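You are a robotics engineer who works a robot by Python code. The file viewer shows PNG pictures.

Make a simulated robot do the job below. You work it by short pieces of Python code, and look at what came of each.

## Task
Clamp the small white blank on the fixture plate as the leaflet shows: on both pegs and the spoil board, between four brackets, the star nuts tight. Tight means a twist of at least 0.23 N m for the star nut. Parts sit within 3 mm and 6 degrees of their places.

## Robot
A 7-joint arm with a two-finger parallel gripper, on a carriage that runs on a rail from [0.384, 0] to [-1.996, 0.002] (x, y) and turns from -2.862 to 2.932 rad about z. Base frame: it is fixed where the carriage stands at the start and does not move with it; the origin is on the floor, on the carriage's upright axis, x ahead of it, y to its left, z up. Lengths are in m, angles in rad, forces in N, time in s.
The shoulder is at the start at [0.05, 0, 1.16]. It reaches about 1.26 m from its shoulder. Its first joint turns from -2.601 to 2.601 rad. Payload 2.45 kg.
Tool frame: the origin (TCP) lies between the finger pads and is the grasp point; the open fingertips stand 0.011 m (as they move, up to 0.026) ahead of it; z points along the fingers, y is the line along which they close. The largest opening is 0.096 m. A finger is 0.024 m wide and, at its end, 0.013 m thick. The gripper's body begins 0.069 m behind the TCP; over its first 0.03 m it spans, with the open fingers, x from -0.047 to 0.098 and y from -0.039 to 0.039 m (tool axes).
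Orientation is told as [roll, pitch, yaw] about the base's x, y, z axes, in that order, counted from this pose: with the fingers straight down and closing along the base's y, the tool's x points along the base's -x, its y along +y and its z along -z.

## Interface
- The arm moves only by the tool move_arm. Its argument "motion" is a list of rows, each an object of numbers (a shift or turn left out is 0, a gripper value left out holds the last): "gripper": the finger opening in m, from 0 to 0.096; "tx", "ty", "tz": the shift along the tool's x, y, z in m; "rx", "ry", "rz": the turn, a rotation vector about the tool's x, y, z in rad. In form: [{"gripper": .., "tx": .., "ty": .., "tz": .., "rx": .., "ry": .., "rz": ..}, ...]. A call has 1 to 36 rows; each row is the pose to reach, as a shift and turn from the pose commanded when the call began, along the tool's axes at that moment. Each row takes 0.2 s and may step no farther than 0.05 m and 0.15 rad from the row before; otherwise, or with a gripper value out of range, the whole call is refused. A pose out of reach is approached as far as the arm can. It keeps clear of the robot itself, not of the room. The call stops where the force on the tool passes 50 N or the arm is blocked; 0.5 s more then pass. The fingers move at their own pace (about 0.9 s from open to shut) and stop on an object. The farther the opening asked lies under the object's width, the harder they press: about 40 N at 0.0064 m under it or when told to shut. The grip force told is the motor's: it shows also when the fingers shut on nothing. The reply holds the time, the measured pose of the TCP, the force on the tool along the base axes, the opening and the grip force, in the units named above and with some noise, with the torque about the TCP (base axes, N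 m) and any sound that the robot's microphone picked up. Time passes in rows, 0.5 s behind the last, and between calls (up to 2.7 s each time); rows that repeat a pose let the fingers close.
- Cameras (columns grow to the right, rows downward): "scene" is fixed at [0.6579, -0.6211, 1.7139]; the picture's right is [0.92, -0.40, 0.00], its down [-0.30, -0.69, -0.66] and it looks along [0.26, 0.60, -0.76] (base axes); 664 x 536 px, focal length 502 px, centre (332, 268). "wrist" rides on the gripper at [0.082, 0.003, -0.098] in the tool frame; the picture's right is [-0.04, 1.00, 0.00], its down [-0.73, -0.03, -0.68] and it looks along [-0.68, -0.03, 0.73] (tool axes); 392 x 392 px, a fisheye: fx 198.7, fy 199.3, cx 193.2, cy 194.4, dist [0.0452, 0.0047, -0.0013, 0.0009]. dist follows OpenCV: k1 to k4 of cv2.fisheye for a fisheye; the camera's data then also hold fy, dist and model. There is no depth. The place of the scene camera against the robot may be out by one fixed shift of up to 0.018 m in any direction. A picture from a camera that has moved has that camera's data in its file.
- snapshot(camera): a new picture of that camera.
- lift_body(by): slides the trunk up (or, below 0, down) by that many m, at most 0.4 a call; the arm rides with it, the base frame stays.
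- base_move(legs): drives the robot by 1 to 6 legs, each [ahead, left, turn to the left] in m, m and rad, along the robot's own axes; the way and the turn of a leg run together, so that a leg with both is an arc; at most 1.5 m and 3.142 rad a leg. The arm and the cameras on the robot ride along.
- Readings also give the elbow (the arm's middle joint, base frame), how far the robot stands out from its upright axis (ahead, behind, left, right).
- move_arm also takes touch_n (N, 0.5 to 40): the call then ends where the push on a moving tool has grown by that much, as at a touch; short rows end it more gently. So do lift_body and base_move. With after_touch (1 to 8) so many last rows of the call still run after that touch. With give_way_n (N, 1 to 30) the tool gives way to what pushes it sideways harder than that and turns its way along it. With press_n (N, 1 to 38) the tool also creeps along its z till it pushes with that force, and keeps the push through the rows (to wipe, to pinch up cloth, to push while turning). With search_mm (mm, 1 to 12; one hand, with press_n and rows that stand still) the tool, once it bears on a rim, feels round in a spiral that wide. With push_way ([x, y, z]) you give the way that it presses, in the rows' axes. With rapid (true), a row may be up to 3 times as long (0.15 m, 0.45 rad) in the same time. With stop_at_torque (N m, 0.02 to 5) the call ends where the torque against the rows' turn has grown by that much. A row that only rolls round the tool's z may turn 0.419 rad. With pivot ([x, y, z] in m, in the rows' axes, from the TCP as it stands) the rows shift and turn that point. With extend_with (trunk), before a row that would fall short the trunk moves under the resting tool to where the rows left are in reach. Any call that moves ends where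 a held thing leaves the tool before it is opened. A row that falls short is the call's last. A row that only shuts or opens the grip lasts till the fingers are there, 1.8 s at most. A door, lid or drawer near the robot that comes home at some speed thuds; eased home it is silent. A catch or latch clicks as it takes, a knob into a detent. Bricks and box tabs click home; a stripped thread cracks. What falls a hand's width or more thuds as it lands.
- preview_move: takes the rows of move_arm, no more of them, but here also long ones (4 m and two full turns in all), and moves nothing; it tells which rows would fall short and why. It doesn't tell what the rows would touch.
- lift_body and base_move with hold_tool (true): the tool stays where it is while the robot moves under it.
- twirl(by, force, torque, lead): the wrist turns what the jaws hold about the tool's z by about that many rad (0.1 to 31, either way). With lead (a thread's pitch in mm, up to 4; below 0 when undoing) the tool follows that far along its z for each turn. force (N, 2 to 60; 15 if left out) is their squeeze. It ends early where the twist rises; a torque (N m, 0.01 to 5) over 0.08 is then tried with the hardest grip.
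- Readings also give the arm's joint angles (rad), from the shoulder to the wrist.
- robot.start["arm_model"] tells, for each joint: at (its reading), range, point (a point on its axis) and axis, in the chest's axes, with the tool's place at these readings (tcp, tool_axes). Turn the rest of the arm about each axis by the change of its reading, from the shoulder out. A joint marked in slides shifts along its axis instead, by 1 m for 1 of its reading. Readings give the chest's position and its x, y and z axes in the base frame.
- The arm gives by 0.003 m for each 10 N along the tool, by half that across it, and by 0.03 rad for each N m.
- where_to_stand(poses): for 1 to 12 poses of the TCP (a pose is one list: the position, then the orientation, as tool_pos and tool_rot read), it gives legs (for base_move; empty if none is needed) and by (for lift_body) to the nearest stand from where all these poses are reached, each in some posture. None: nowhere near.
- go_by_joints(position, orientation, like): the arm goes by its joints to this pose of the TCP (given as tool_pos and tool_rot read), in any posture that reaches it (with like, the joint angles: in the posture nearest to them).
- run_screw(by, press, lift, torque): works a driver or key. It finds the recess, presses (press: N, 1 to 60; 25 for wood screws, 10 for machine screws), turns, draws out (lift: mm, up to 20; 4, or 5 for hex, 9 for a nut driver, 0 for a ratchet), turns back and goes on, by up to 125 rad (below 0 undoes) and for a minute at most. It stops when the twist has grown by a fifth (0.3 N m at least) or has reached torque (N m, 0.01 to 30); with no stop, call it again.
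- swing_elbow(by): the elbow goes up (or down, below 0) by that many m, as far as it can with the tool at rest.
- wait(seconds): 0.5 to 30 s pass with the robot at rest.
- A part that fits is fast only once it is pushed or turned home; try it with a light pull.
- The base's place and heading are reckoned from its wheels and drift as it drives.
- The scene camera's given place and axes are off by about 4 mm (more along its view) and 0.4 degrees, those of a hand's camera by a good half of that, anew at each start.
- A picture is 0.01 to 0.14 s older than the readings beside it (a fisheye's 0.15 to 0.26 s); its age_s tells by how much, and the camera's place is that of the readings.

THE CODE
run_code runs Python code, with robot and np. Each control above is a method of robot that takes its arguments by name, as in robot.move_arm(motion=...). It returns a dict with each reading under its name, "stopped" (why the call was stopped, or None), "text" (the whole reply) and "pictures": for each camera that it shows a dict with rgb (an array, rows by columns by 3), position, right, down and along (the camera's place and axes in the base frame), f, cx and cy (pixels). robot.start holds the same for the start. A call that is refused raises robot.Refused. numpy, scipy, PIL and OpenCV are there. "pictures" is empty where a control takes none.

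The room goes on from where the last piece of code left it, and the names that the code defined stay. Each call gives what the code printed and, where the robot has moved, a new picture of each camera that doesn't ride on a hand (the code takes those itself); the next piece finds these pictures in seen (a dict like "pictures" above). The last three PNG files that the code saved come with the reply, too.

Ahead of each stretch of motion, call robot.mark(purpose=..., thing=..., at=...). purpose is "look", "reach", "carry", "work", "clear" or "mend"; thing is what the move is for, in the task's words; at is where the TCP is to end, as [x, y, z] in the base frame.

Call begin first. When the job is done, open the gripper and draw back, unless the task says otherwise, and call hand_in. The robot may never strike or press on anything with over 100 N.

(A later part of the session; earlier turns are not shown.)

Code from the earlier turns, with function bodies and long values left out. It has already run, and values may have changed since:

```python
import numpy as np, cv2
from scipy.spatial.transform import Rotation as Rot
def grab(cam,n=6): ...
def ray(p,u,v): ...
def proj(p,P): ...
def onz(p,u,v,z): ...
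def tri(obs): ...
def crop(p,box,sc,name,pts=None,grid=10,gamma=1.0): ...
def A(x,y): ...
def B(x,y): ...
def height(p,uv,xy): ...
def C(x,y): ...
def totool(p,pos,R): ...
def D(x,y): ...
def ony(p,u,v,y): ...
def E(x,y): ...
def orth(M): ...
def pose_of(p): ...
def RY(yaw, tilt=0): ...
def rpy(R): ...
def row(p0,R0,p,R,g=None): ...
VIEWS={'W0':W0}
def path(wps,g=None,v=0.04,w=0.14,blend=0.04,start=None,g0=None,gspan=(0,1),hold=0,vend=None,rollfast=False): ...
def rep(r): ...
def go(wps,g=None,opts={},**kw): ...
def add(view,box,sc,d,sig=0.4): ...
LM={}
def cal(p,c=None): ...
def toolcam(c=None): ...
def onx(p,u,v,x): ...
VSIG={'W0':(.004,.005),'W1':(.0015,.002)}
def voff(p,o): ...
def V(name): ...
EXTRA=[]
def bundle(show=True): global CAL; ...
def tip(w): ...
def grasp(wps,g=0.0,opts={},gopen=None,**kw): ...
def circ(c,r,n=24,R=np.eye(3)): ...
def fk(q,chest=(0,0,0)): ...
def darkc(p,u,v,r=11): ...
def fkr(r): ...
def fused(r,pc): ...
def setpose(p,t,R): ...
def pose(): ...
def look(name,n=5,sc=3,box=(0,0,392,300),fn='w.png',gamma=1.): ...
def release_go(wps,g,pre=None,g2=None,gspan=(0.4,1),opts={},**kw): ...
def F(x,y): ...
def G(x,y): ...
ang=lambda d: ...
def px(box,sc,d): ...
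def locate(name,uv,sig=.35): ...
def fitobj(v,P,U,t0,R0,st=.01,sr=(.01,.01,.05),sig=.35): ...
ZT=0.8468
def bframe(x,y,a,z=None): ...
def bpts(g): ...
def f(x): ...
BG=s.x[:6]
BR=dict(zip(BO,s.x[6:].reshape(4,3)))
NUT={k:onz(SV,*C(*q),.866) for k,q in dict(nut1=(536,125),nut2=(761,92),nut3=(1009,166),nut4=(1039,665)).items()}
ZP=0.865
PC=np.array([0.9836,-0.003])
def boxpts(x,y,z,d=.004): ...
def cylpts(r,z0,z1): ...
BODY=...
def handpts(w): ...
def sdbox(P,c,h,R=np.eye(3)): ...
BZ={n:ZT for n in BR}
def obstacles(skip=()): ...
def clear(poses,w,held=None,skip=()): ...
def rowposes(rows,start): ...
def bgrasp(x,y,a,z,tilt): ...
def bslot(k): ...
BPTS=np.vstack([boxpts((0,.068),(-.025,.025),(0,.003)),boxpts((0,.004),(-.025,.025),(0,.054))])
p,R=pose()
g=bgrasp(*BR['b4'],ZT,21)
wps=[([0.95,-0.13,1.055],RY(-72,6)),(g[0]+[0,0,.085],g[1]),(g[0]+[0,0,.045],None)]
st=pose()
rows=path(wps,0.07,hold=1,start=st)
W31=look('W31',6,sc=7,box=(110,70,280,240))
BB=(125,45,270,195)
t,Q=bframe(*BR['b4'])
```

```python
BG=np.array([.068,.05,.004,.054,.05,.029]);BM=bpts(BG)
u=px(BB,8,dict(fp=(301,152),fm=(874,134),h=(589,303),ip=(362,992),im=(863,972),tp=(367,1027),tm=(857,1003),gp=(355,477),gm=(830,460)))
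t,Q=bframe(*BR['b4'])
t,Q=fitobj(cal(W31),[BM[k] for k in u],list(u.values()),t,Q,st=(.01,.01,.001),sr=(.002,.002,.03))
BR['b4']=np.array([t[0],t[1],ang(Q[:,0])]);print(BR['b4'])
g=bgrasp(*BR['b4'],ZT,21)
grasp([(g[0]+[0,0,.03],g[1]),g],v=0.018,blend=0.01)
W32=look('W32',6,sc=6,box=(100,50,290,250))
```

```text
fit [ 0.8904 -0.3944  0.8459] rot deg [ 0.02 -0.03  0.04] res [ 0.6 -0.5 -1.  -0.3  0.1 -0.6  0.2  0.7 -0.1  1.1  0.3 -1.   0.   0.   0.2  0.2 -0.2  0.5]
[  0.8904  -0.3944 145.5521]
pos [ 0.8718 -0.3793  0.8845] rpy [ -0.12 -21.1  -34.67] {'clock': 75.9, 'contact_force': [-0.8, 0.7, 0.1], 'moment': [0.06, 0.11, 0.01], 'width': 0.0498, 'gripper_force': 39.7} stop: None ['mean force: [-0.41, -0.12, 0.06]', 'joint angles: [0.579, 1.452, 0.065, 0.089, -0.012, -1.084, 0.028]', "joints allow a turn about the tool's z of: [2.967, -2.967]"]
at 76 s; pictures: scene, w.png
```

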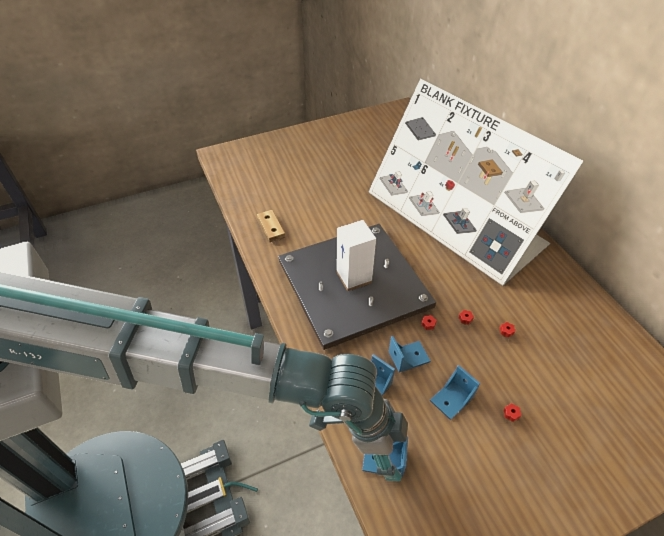

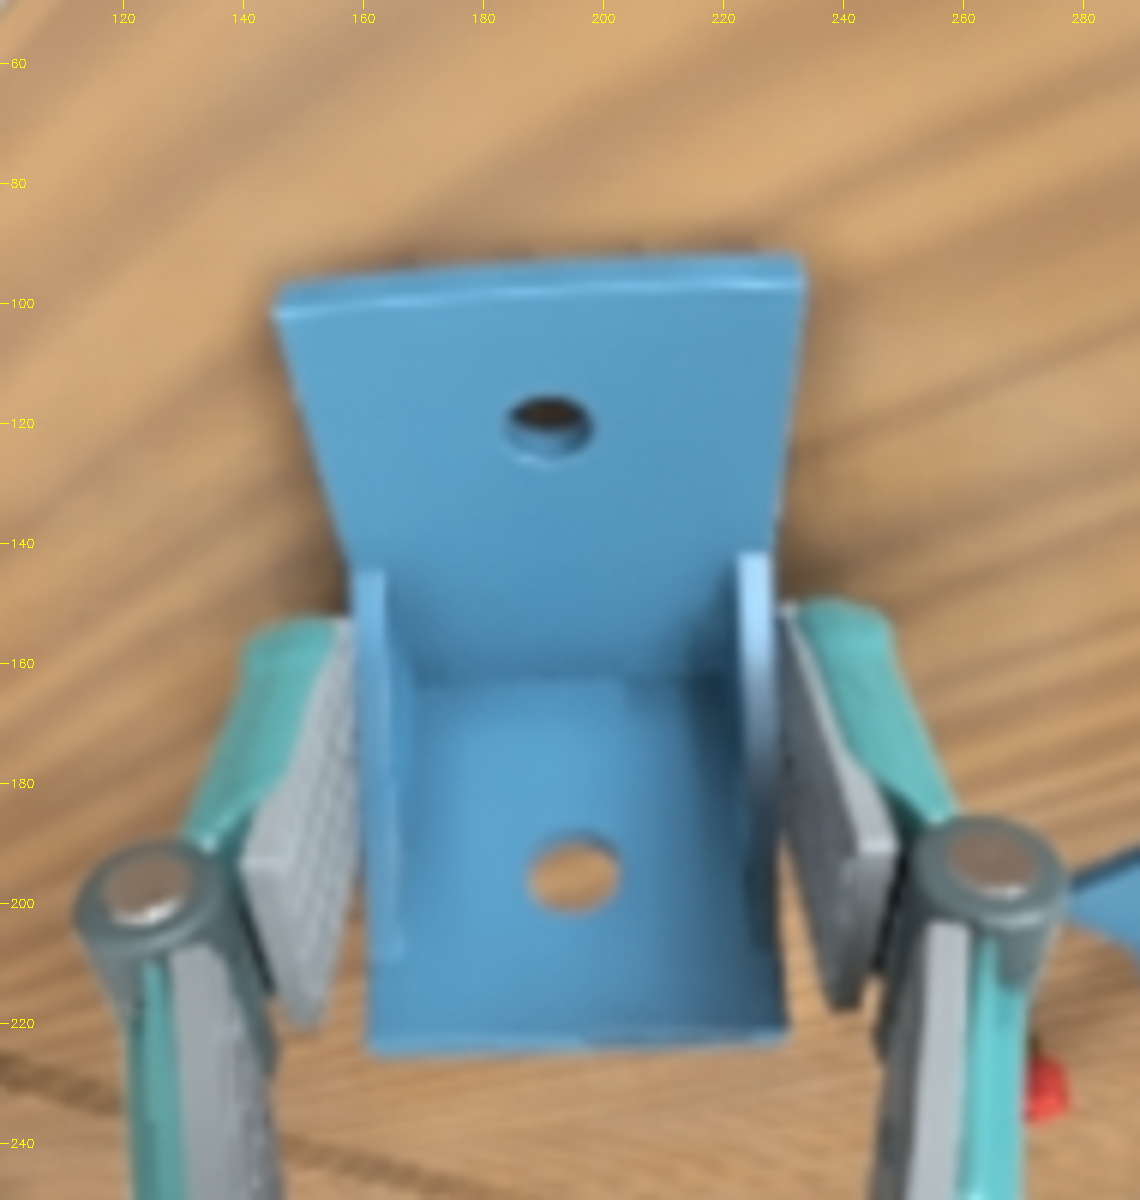

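```python
T=toolcam();p,R=pose_of(W32);t,Q=bframe(*BR['b4'])
u=px((100,50),6,dict(fp=(271,316),fm=(809,284),fbp=(283,281),fbm=(799,254),h=(549,430),tp=(366,1059),tm=(788,1046),gp=(353,571),gm=(771,551)))
bt,bQ=fitobj(T,[BM[k] for k in u],list(u.values()),R.T@(t-p),R.T@Q,sr=(.005,.005,.005))
print(R.T@(t-p),'hole dia',np.linalg.norm(onz(cal(W32),*px((100,50),6,dict(a=(501,432)))['a'],ZT+.004)-onz(cal(W32),*px((100,50),6,dict(a=(597,428)))['a'],ZT+.004)))
def bpose(k,out=0,up=0,side=0):
    t,Q=bframe(*bslot(k),ZP);R=Q@bQ.T
    return t+Q@[out,side,up]-R@bt,R
held=bt+BPTS@bQ.T
h=bpose('L',.007,.05)
robot.mark(purpose='carry',thing='first bracket',at=list(map(float,bpose('L')[0])))
wps=[(p+[-0.005,0.005,.09],None),([0.84,-0.1,0.975],RY(-50,21)),([0.88,0.11,0.965],RY(-76,21)),(h[0]+[0,.05,.005],h[1]),h]
st=pose();rows=path(wps,None,hold=1,start=st,blend=.08);print(len(rows),clear(rowposes(rows,st)[2:],.05,held,skip=('b4',)))
print(robot.preview_move(motion=rows)['text'])
```

```text
fit [-0.0098 -0.0004  0.0423] rot deg [0.1  0.13 0.43] res [ 0.3 -1.1 -0.1 -0.3 -0.7  0.6  0.5  0.6  0.  -0.2  0.6 -0.4 -0.3 -0.3 -0.7  0.3  0.1  0.7]
[-0.0088 -0.0018  0.0437] hole dia 0.010093637418227143
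21 [('blank', 7.2, 17), ('studL', 26.0, 17), ('studN', 44.9, 10), ('b2u', 47.8, 4), ('plate', 50.0, 17)]
every row is in reach
at 76 s; pictures: scene
```

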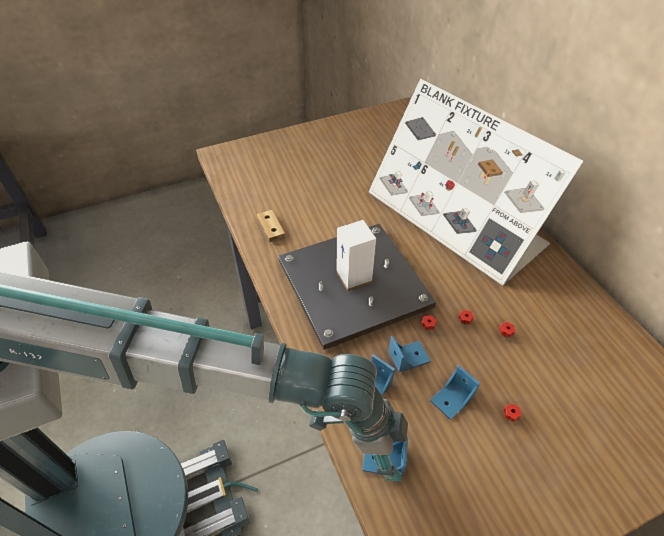

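```python
h=bpose('L',.010,.05)
wps=[(p+[-0.005,0.005,.09],None),([0.84,-0.1,0.975],RY(-50,21)),([0.88,0.11,0.965],RY(-76,21)),(h[0]+[0,.05,.005],h[1]),h]
rows=path(wps,None,hold=2,start=st,blend=.08)
rep(robot.move_arm(motion=rows))
W33=look('W33',6,sc=4,box=(40,20,350,260))
S6=grab('scene',4);crop(S6,(280,140,420,320),6,'a.png')
```

```text
pos [0.9845 0.0628 0.9486] rpy [ -0.24 -20.77 -90.6 ] {'clock': 80.5, 'contact_force': [-0.8, 0.6, -2.0], 'moment': [0.03, -0.01, 0.02], 'width': 0.0498, 'gripper_force': 39.6} stop: None ['mean force: [-0.01, -0.15, -2.71]', 'joint angles: [-0.202, 1.559, 0.112, 0.131, -0.354, -1.639, 1.773]', "joints allow a turn about the tool's z of: [1.222, -4.712]"]
at 80 s; pictures: scene, w.png, a.png
```

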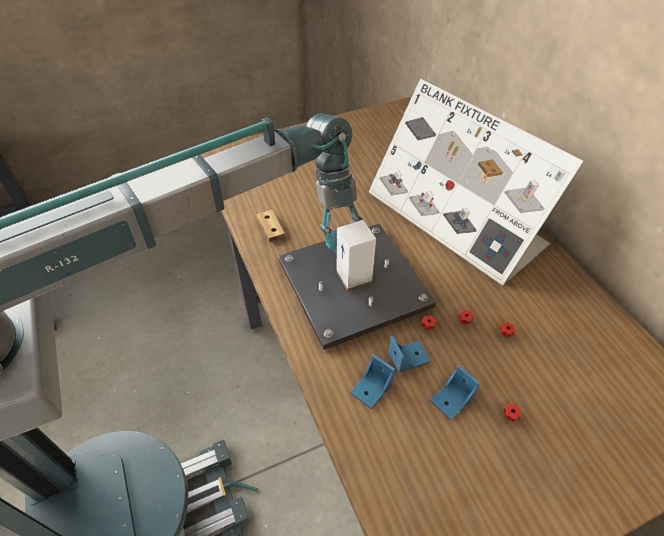

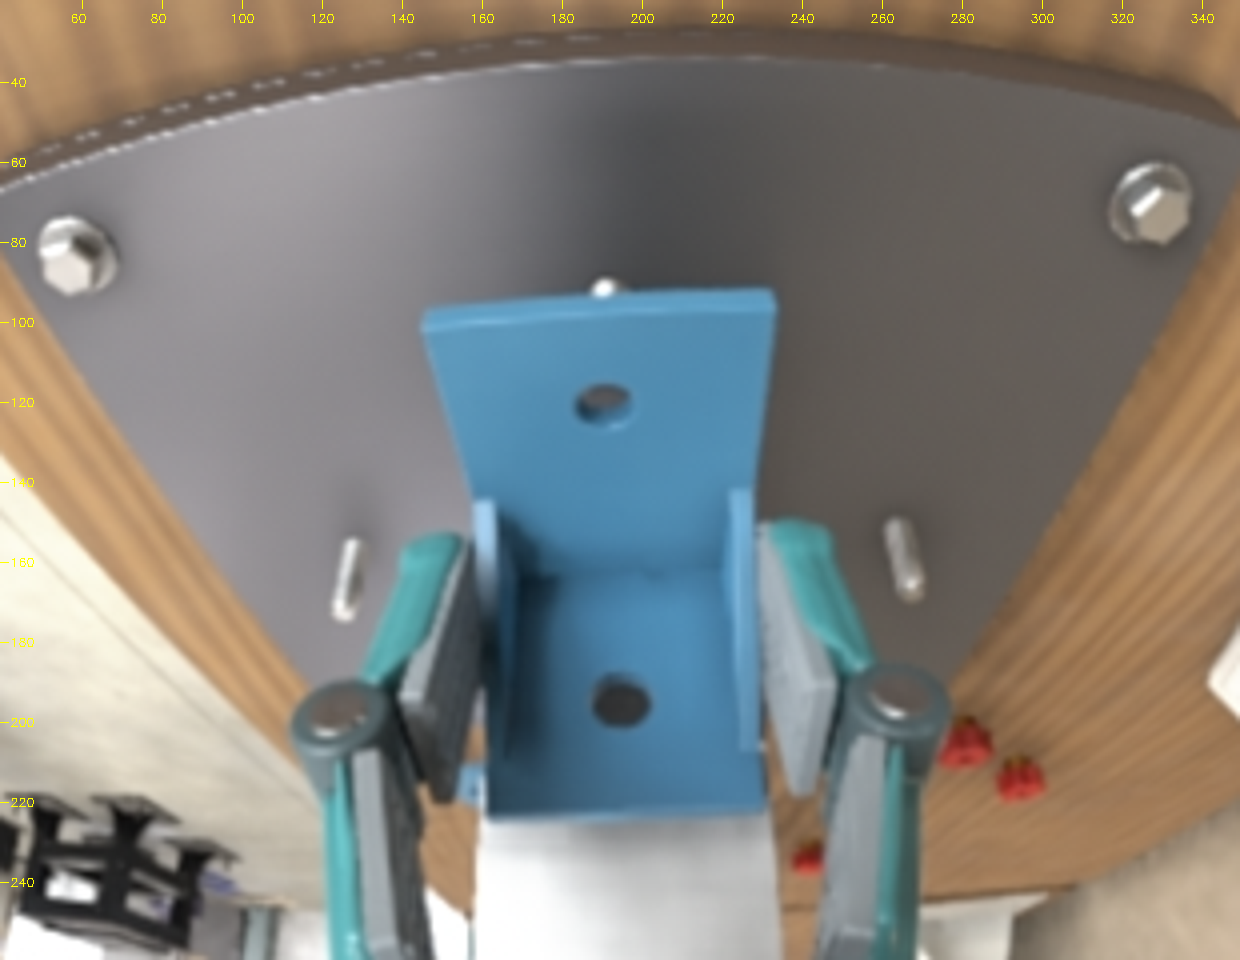

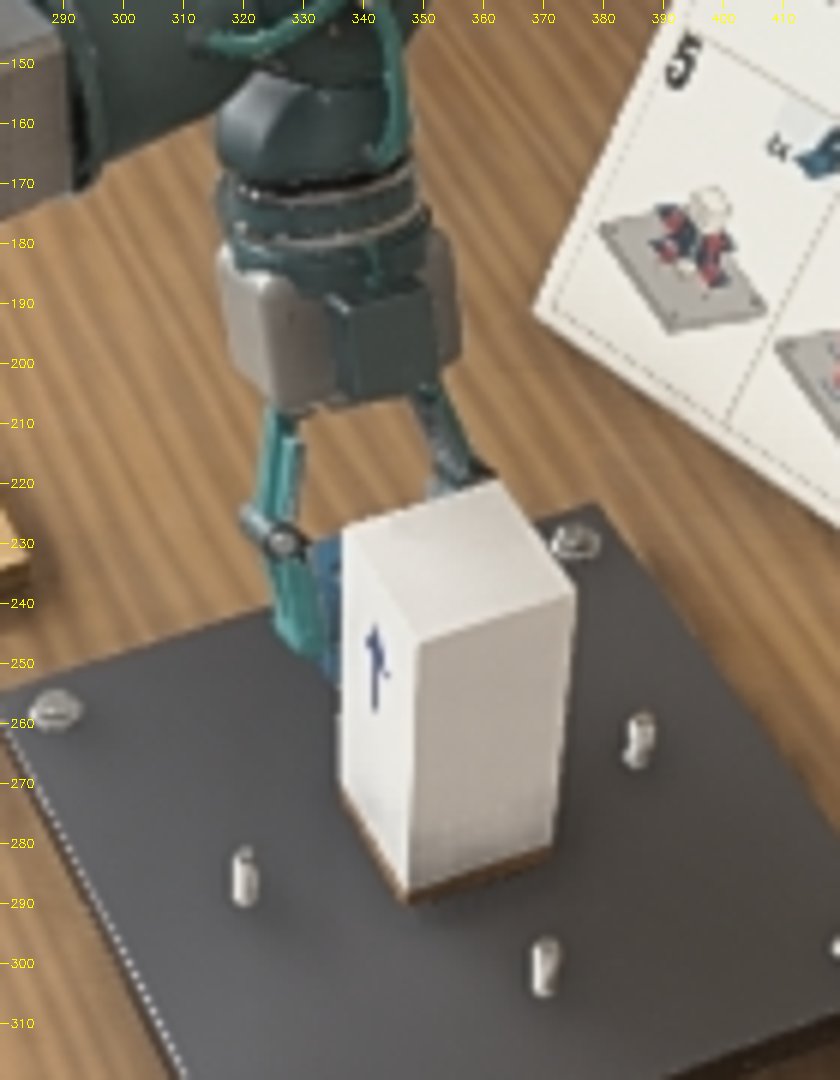

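```python
add('W28',(90,15),6,dict(studL=(622,175),studN=(253,608),studF=(1019,583),boltNL=(48,100),boltFL=(1192,58),boltFR=(1052,948)),.3)
add('W29',(90,15),6,dict(studL=(607,191),studN=(227,642),studF=(1020,611),boltFL=(1201,64)),.3)
add('W5',(60,20),5,dict(boltNR=(256,981)),.5);add('W12',(60,20),5,dict(boltNR=(251,981)),.5);add('S',(245,115),6,dict(boltNR=(500,1306)),.5)
d=dict(boltNL=(68,272),boltFL=(1162,222),studN=(344,613),studF=(911,594))
add('W33',(40,20),4,d,.4)
for n in VIEWS:
    if n not in VSIG and n!='S': VSIG[n]=(.0006,.001)
EXTRA.append(lambda L:np.r_[[L[k][2]-L['boltNL'][2] for k in('boltFL','boltFR','boltNR')],(L['boltNL']+L['boltFR']-L['studN']-L['studF'])[:2],(L['boltNR']+L['boltFL']-L['studN']-L['studF'])[:2]]/.0003)
bundle(('bolt','stud','c'))
T=toolcam()
bt,bQ=fitobj(T,[BM[k] for k in u],list(u.values()),bt,bQ,sr=(.003,.003,.003))
t,R=locate('W33',px((40,20),4,d))
print('hole',t+R@(bt+bQ@[.05,0,0]),'bracket rot',Rot.from_matrix(R@bQ).as_euler('xyz',degrees=True))
```

```text
cal [ 0.2 -1.3  0.4 -2.1  0.3 -1.9 -7.  -5.6  3.9 -3.7  1.1 -6.7] 
sd [0.9 0.2 1.1 1.4 1.5 1.7 3.5 2.8 3.7 3.1 3.4 2.3] rms 0.6865927132228095
boltFL [1.0941 0.1071 0.8736] [0.5 1.  1.2] maxerr 1.0
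boltFR [ 1.0928 -0.113   0.8735] [0.6 1.1 1.2] maxerr 1.1
boltNL [0.8737 0.1074 0.8736] [0.4 0.9 1.2] maxerr 0.3
boltNR [ 0.8727 -0.1126  0.8735] [0.6 1.  1.2] maxerr 0.7
cFL [1.1142 0.1269 0.8665] [0.5 1.1 1.2] maxerr 0.8
cFR [ 1.1134 -0.1324  0.8663] [0.6 1.1 1.2] maxerr 0.4
cNL [0.8541 0.1276 0.8664] [0.4 1.  1.2] maxerr 0.2
cNR [ 0.8537 -0.1326  0.8664] [0.6 1.  1.2] maxerr 0.6
studF [ 1.0632 -0.0027  0.8903] [0.4 1.  1.2] maxerr 0.4
studL [0.9838 0.0772 0.8906] [0.3 0.9 1.2] maxerr 0.4
studN [ 0.9035 -0.0027  0.8904] [0.4 0.9 1.2] maxerr 0.5
studR [ 0.9833 -0.0827  0.8904] [0.4 1.  1.2] maxerr 0.6
fit [-0.0093 -0.0003  0.0414] rot deg [-0.03  0.06  0.07] res [ 0.3 -1.  -0.1 -0.3 -0.7  0.7  0.5  0.6  0.  -0.2  0.7 -0.4 -0.2 -0.3 -0.6  0.3  0.1  0.6]
locate [0.9841 0.0644 0.9477] [ -0.25 -20.75 -90.6 ] shift mm [-0.4  1.6 -0.9] res [ 0.1 -0.1 -0.1  0.  -0.3  0.1  0.3 -0.1]
hole [0.9833 0.091  0.9123] bracket rot [ 0.1957 -0.1511 90.0803]
at 80 s; pictures: none, as the robot has not moved
```

```python
ZP=0.8664;ZT=0.8484;BZ={n:ZT for n in BR}
h=bpose('L',.0015,.030)
go([h],v=0.008,start=(t,R),hold=2)
W34=look('W34',6,sc=4,box=(30,30,360,270))
```

```text
pos [0.9846 0.0499 0.9346] rpy [  0.23 -21.08 -90.82] {'clock': 81.9, 'contact_force': [0.2, 1.0, -1.7], 'moment': [0.01, 0.0, 0.0], 'width': 0.0498, 'gripper_force': 39.4} stop: None ['mean force: [-0.2, 0.82, -2.05]', 'joint angles: [-0.185, 1.538, 0.11, 0.129, -0.361, -1.607, 1.768]', "joints allow a turn about the tool's z of: [1.222, -4.712]"]
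at 82 s; pictures: scene, w.png
```

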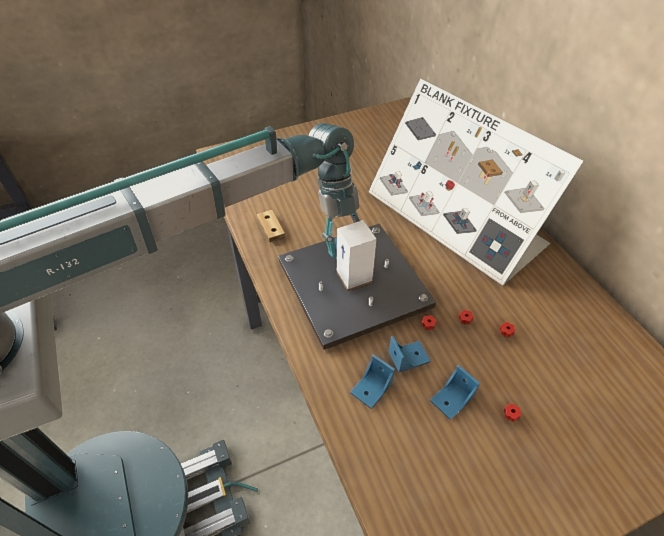

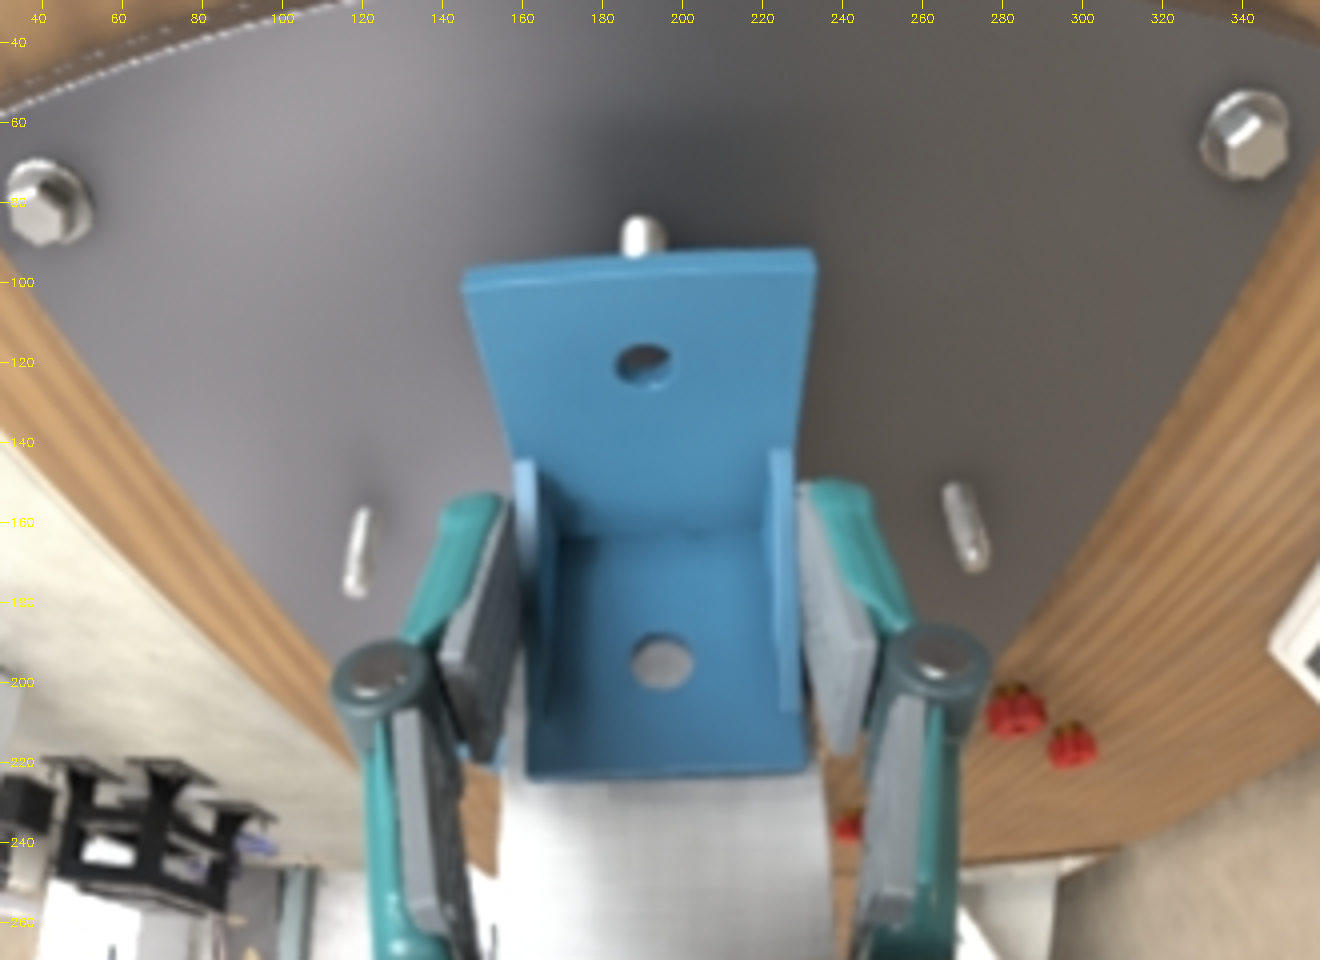

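```python
d=dict(boltNL=(37,220),boltFL=(1254,154),studN=(355,591),studF=(977,566))
add('W34',(30,30),4,d,.4);VSIG['W34']=(.0006,.001)
t,R=locate('W34',px((30,30),4,d))
hole=t+R@(bt+bQ@[.05,0,0]);print('hole',hole,LM['studL'],'bracket rot',Rot.from_matrix(R@bQ).as_euler('xyz',degrees=True))
v=V('W34');s=LM['studL']
crop(W34,(165,70,220,135),14,'w.png',pts=np.r_[proj(v,circ([*s[:2],ZP],.004)),proj(v,circ(s,.004)),proj(T,circ(bt+bQ@[.05,0,.004],.005,R=bQ))])
```

```text
locate [0.9846 0.0504 0.9341] [  0.27 -20.99 -90.87] shift mm [-0.1  0.5 -0.5] res [ 0.2  0.3  0.8  0.2 -0.2 -0.2 -0.8 -0.6]
hole [0.9841 0.0769 0.8986] [0.9838 0.0772 0.8906] bracket rot [-0.288   0.0913 89.9933]
at 82 s; pictures: w.png
```

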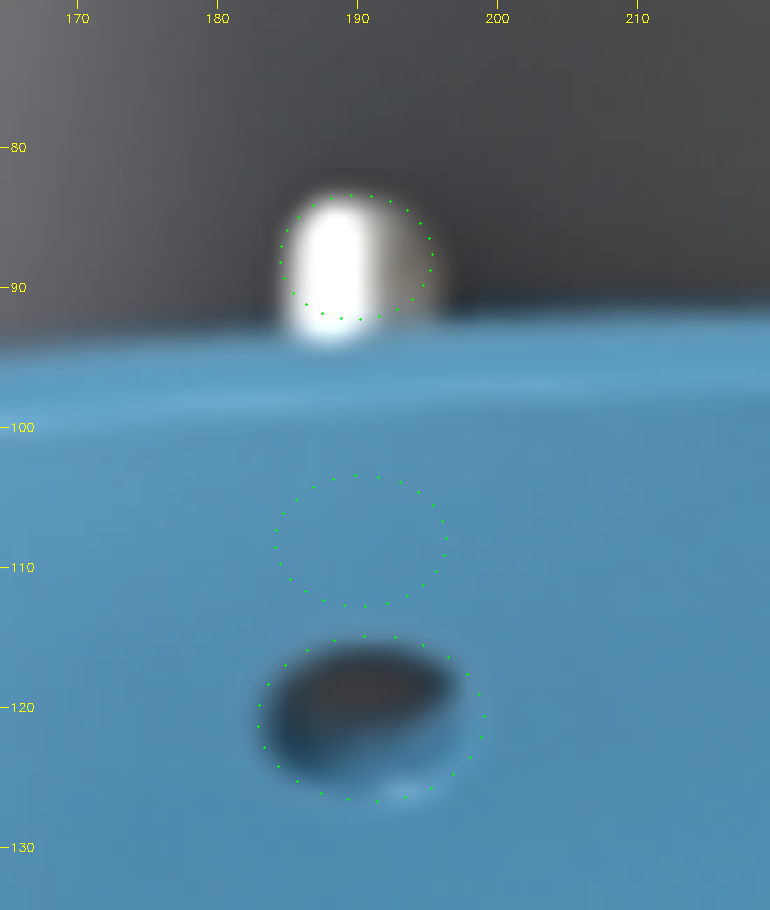

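```python
dl=np.array([0.0,0.0005])
go([(t+[*dl,-0.002],R),(t+[*dl,-0.038],None)],v=0.005,start=(t,R),blend=0,opts=dict(touch_n=6))
W35=look('W35',4,sc=4,box=(30,30,360,270))
print(bpose('L')[0])
```

```text
pos [0.9834 0.0507 0.9133] rpy [  0.2  -21.02 -90.72] {'clock': 84.0, 'contact_force': [0.6, 0.9, -1.8], 'moment': [-0.02, 0.03, -0.01], 'width': 0.0498, 'gripper_force': 39.4} stop: stopped in row 8: the force on the tool changed by as much as was asked; the commanded pose now lies on the row's line, as far along as the tool got ['joint angles: [-0.187, 1.508, 0.11, 0.129, -0.36, -1.58, 1.778]', "joints allow a turn about the tool's z of: [1.222, -4.712]", "stopped in row 8: the force on the tool changed by as much as was asked; the commanded pose now lies on the row's line, as far along as the tool got"]
[0.9844 0.0507 0.9018]
at 84 s; pictures: scene, w.png
```

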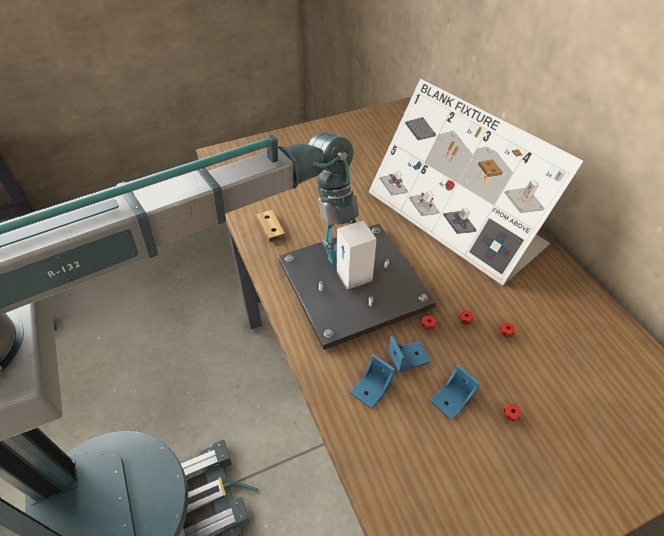

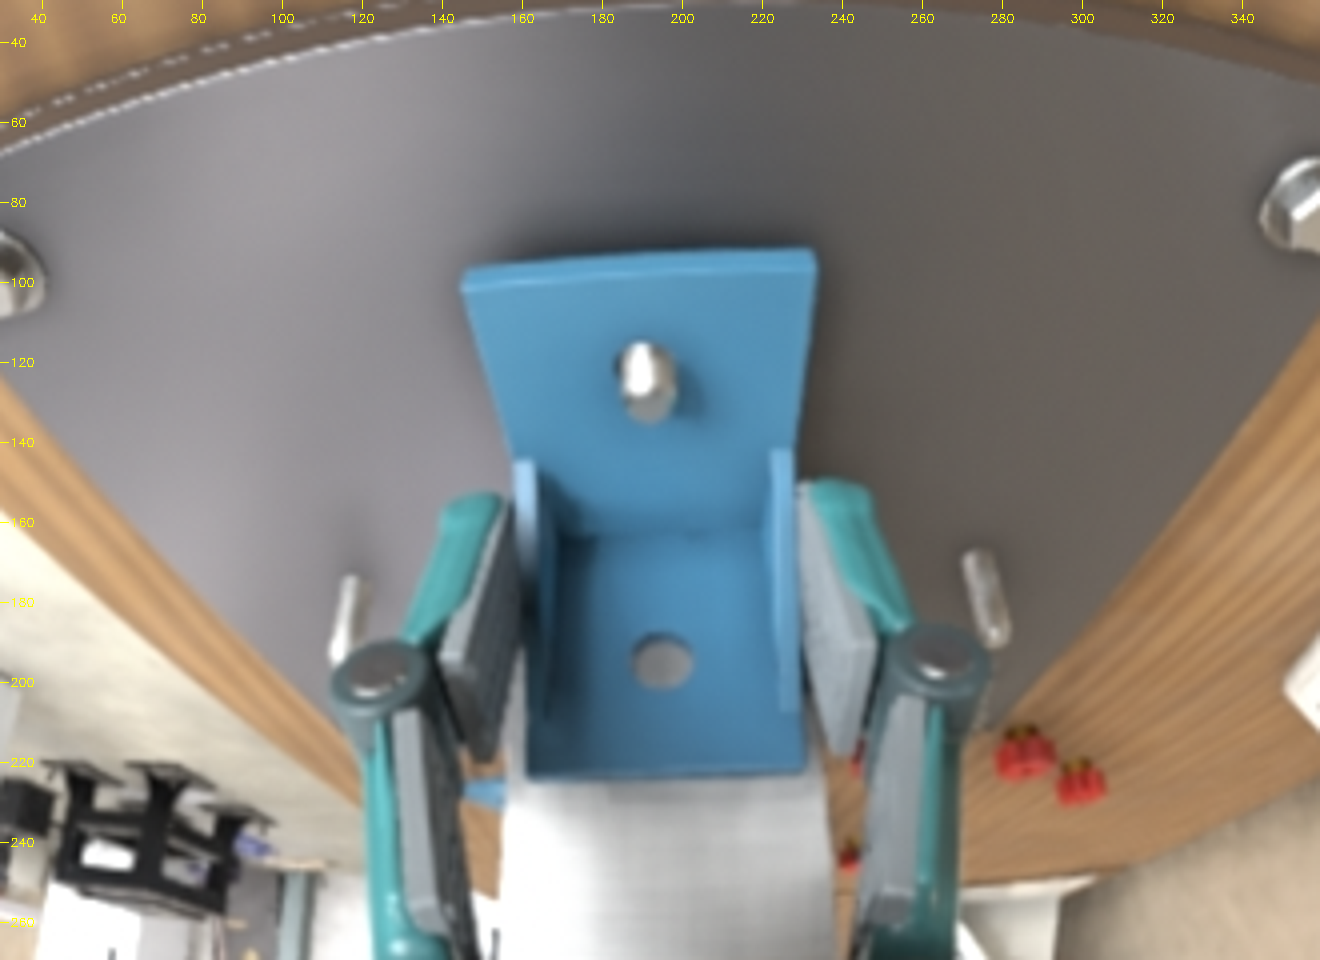

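```python
p,R=pose()
go([(p+[0.0005,0.0014,0.0],R),(p+[0.0005,0.0014,-0.016],None)],v=0.003,blend=0,opts=dict(touch_n=7))
W36=look('W36',4,sc=4,box=(30,30,360,270))
```

```text
pos [0.9836 0.0505 0.9135] rpy [  0.2  -21.07 -90.84] {'clock': 85.4, 'contact_force': [0.3, 0.6, -1.2], 'moment': [-0.05, 0.02, -0.01], 'width': 0.0498, 'gripper_force': 39.5} stop: stopped in row 5: the force on the tool changed by as much as was asked; the commanded pose now lies on the row's line, as far along as the tool got ['joint angles: [-0.187, 1.508, 0.11, 0.129, -0.361, -1.58, 1.78]', "joints allow a turn about the tool's z of: [1.222, -4.712]", "stopped in row 5: the force on the tool changed by as much as was asked; the commanded pose now lies on the row's line, as far along as the tool got"]
at 85 s; pictures: scene, w.png
```

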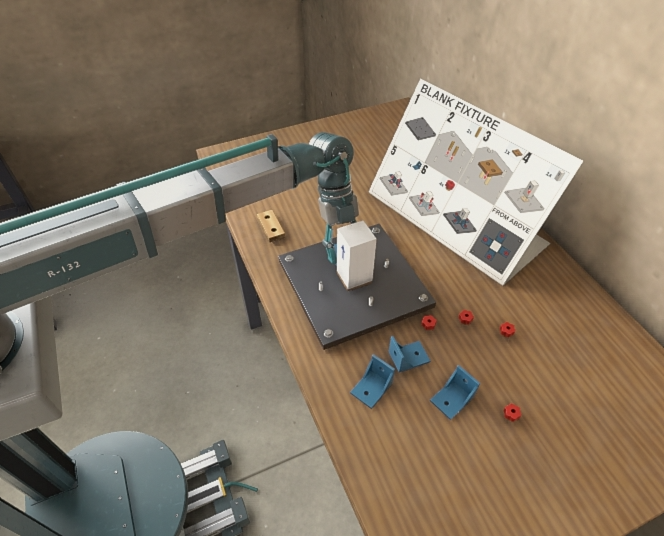

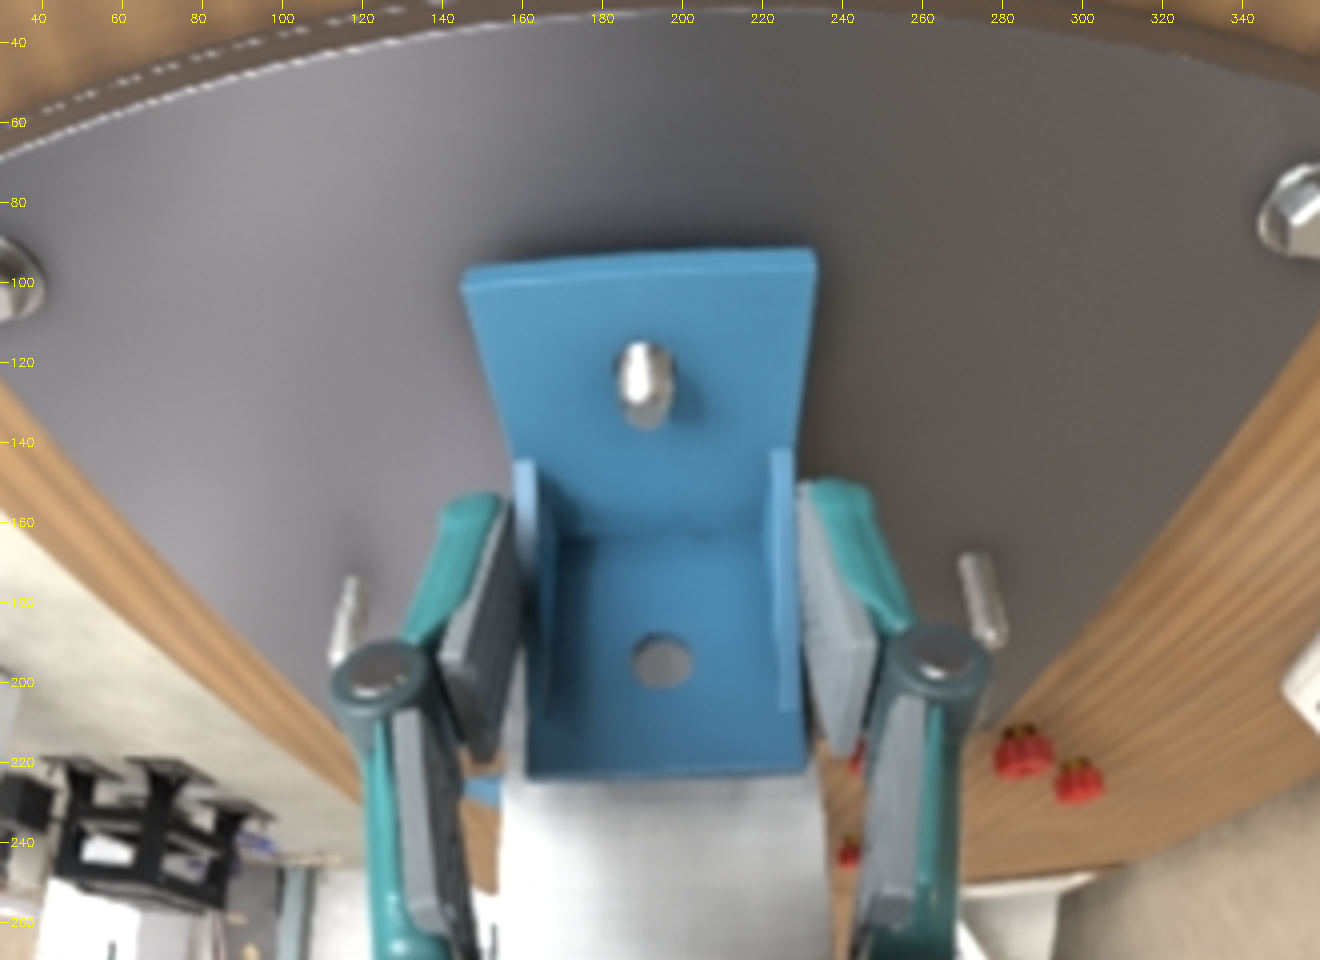

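```python
S7=grab('scene',8);crop(S7,(310,170,400,300),9,'a.png')
crop(S6,(310,170,400,300),9,'b.png')
hc=bt+bQ@[.05,0,.004]
def studrel(W,uv):
    d=ray(T,*uv);o=bQ.T@(T['position']-bt);d=bQ.T@d;return [(o+d*(z-o[2])/d[2]).round(4) for z in(.013,.014,.015)]
crop(W36,(170,105,210,145),20,'w.png',pts=np.r_[proj(T,circ(hc,.0047,R=bQ)),proj(T,circ(bt+bQ@[.05,0,.014],.0035,R=bQ))])
print(studrel(W35,(191.6,130.6)),studrel(W36,(191.1,132)))
```

```text
[array([ 0.0506, -0.0003,  0.013 ]), array([ 0.0516, -0.0003,  0.014 ]), array([ 0.0526, -0.0004,  0.015 ])] [array([0.0494, 0.0001, 0.013 ]), array([0.0504, 0.    , 0.014 ]), array([ 0.0515, -0.    ,  0.015 ])]
at 85 s; pictures: a.png, b.png, w.png
```

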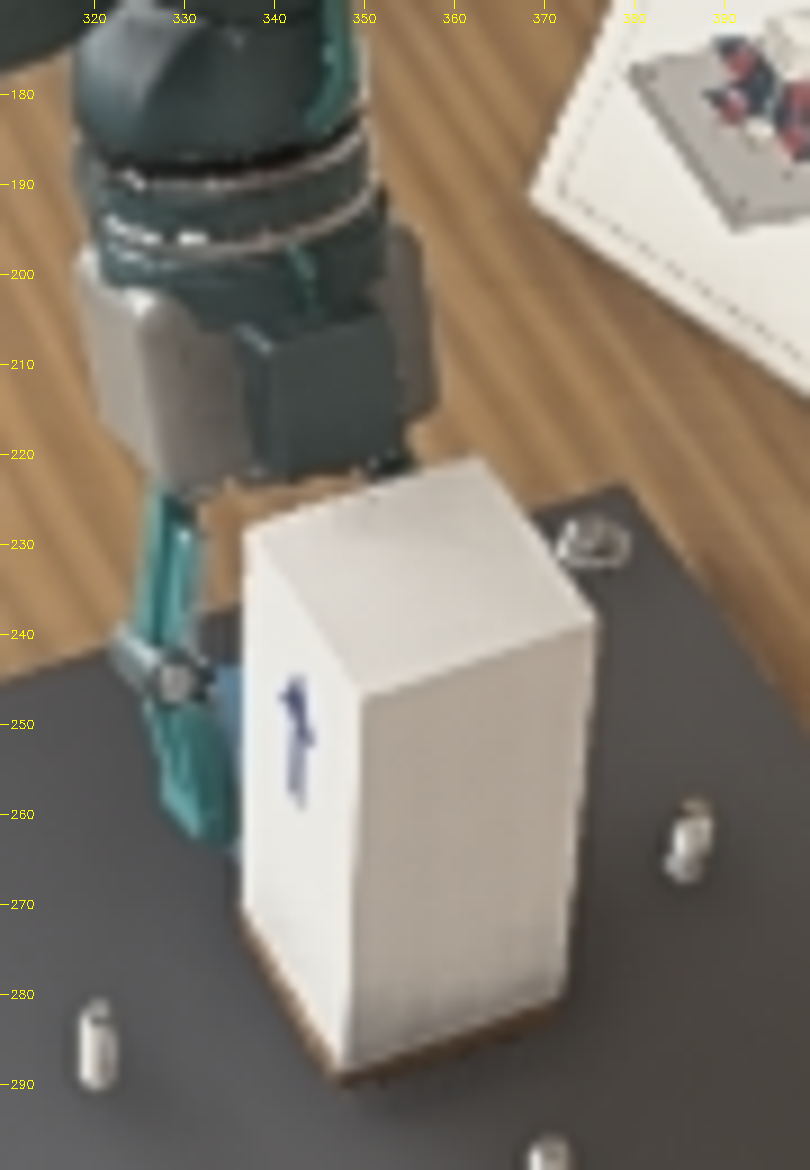

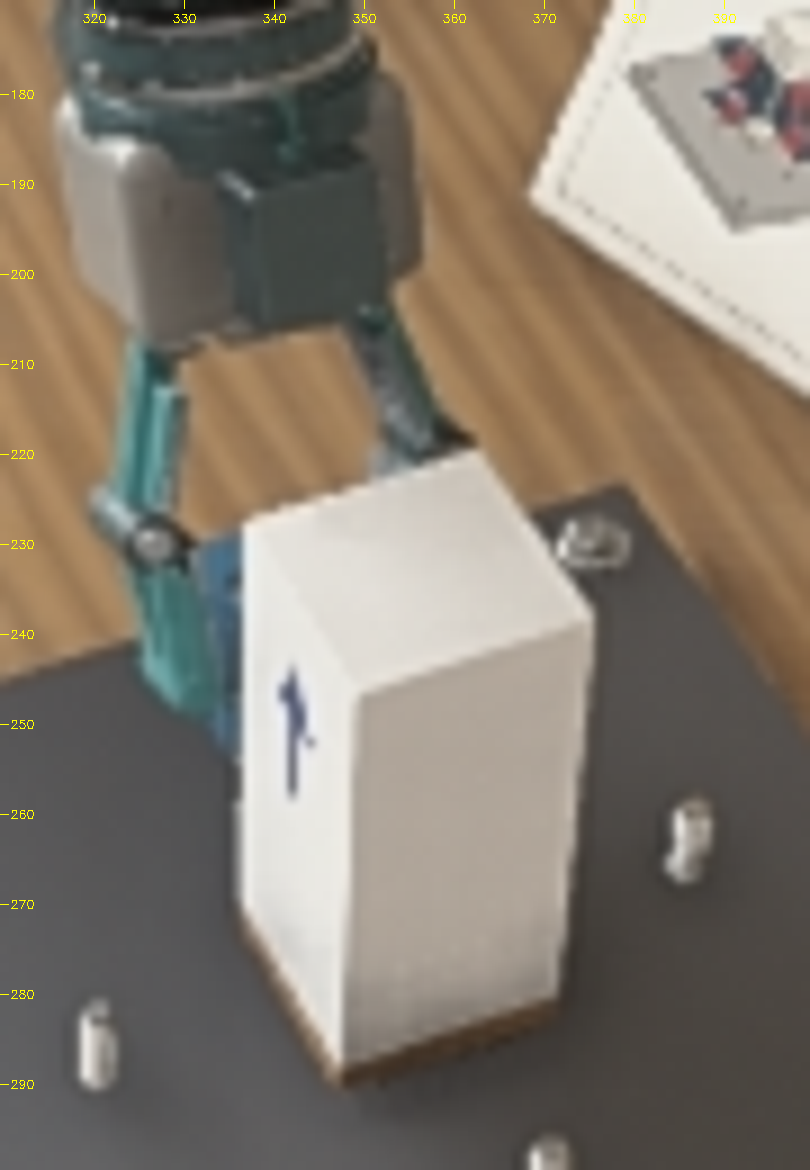

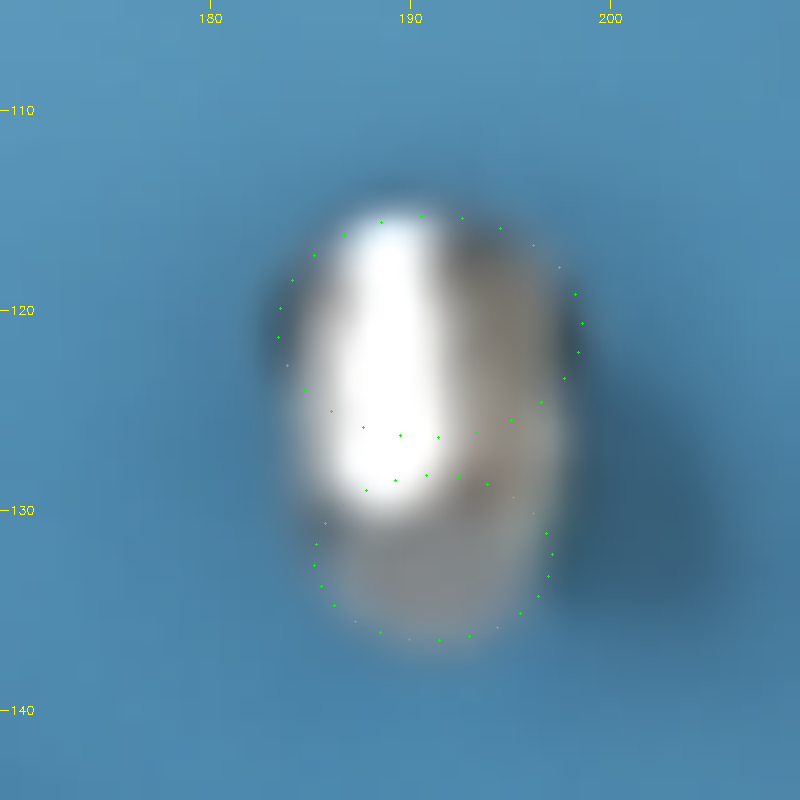

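```python
p,R=pose()
rows=[row(p,R,p+[0,0.0022,0.0005],R)]*2+[row(p,R,p+[0,0.0022,-z],R) for z in(.002,.005,.008,.011,.014,.016)]
rep(robot.move_arm(motion=rows,touch_n=9))
W37=look('W37',4,sc=4,box=(30,30,360,270))
```

```text
pos [0.9847 0.0519 0.9039] rpy [ -0.09 -21.25 -90.71] {'clock': 87.6, 'contact_force': [-0.6, -2.9, -0.7], 'moment': [-0.05, 0.05, 0.0], 'width': 0.0498, 'gripper_force': 39.3} stop: stopped in row 8: the force on the tool changed by as much as was asked; the commanded pose now lies on the row's line, as far along as the tool got ['joint angles: [-0.19, 1.494, 0.112, 0.131, -0.363, -1.573, 1.785]', "joints allow a turn about the tool's z of: [1.222, -4.712]", "stopped in row 8: the force on the tool changed by as much as was asked; the commanded pose now lies on the row's line, as far along as the tool got"]
at 88 s; pictures: scene, w.png
```

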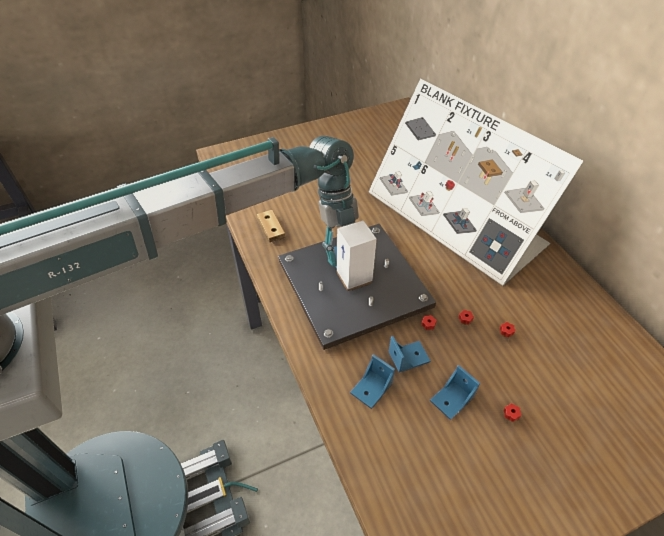

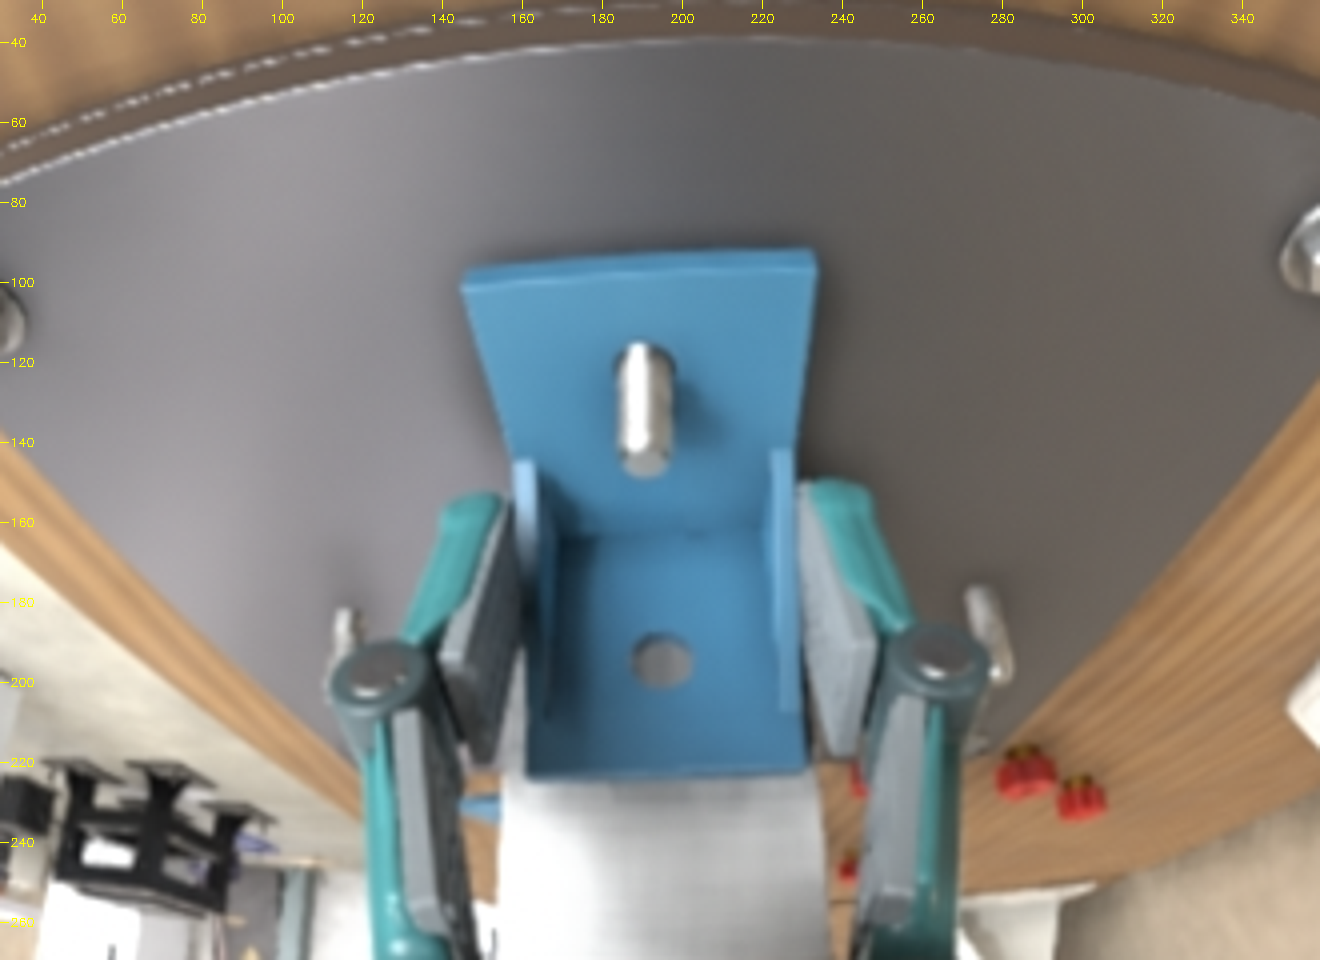

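```python
p,R=pose();BR['b4']=np.array(bslot('L'));BZ['b4']=ZP
robot.mark(purpose='clear',thing='first bracket',at=list(map(float,p+[0,.022,.062])))
rows=[row(p,R,p+[0,-.001,0],R,0.066)]+path([(p+[0,.022,.062],None)],v=0.03,start=(p,R))
rep(robot.move_arm(motion=rows))
W38=look('W38',4,sc=4,box=(30,10,360,250),fn='w1.png')
BR['b2']=BR['b2']+[.0012,.001,0]
g=bgrasp(*BR['b2'],ZT,21)
robot.mark(purpose='reach',thing='second bracket',at=list(map(float,g[0])))
wps=[([0.87,0.09,0.99],RY(-58,21)),([0.85,-0.1,0.99],RY(-8,21)),(g[0]+[-.008,0,.08],g[1]),(g[0]+[0,0,.045],None)]
st=pose();rows=path(wps,0.07,hold=1,start=st,blend=.07);c=clear(rowposes(rows,st),.07);print(len(rows),c)
assert c[0][1]>10
rep(robot.move_arm(motion=rows))
W39=look('W39',6,sc=8,box=BB)
```

```text
pos [0.9847 0.0739 0.9648] rpy [  0.01 -21.16 -90.71] {'clock': 89.7, 'contact_force': [0.5, -0.2, 0.5], 'moment': [-0.02, 0.0, -0.01], 'width': 0.0656, 'gripper_force': 0.1} stop: None ['joint angles: [-0.22, 1.581, 0.113, 0.131, -0.361, -1.663, 1.784]', "joints allow a turn about the tool's z of: [1.222, -4.712]"]
19 [('b2u', 15.1, 17), ('b2g10', 21.7, 17), ('b2g-10', 21.7, 17), ('b2g11', 29.9, 17), ('b2g-11', 29.9, 17)]
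pos [ 0.9111 -0.2398  0.9286] rpy [  0.04 -21.46  26.21] {'clock': 93.8, 'contact_force': [0.3, -0.3, -0.7], 'moment': [-0.01, 0.01, -0.02], 'width': 0.0697, 'gripper_force': 0.1} stop: None ['joint angles: [0.468, 1.522, 0.066, 0.082, 0.309, -1.304, -0.976]', "joints allow a turn about the tool's z of: [3.84, -1.92]"]
at 94 s; pictures: scene, w1.png, w.png
```

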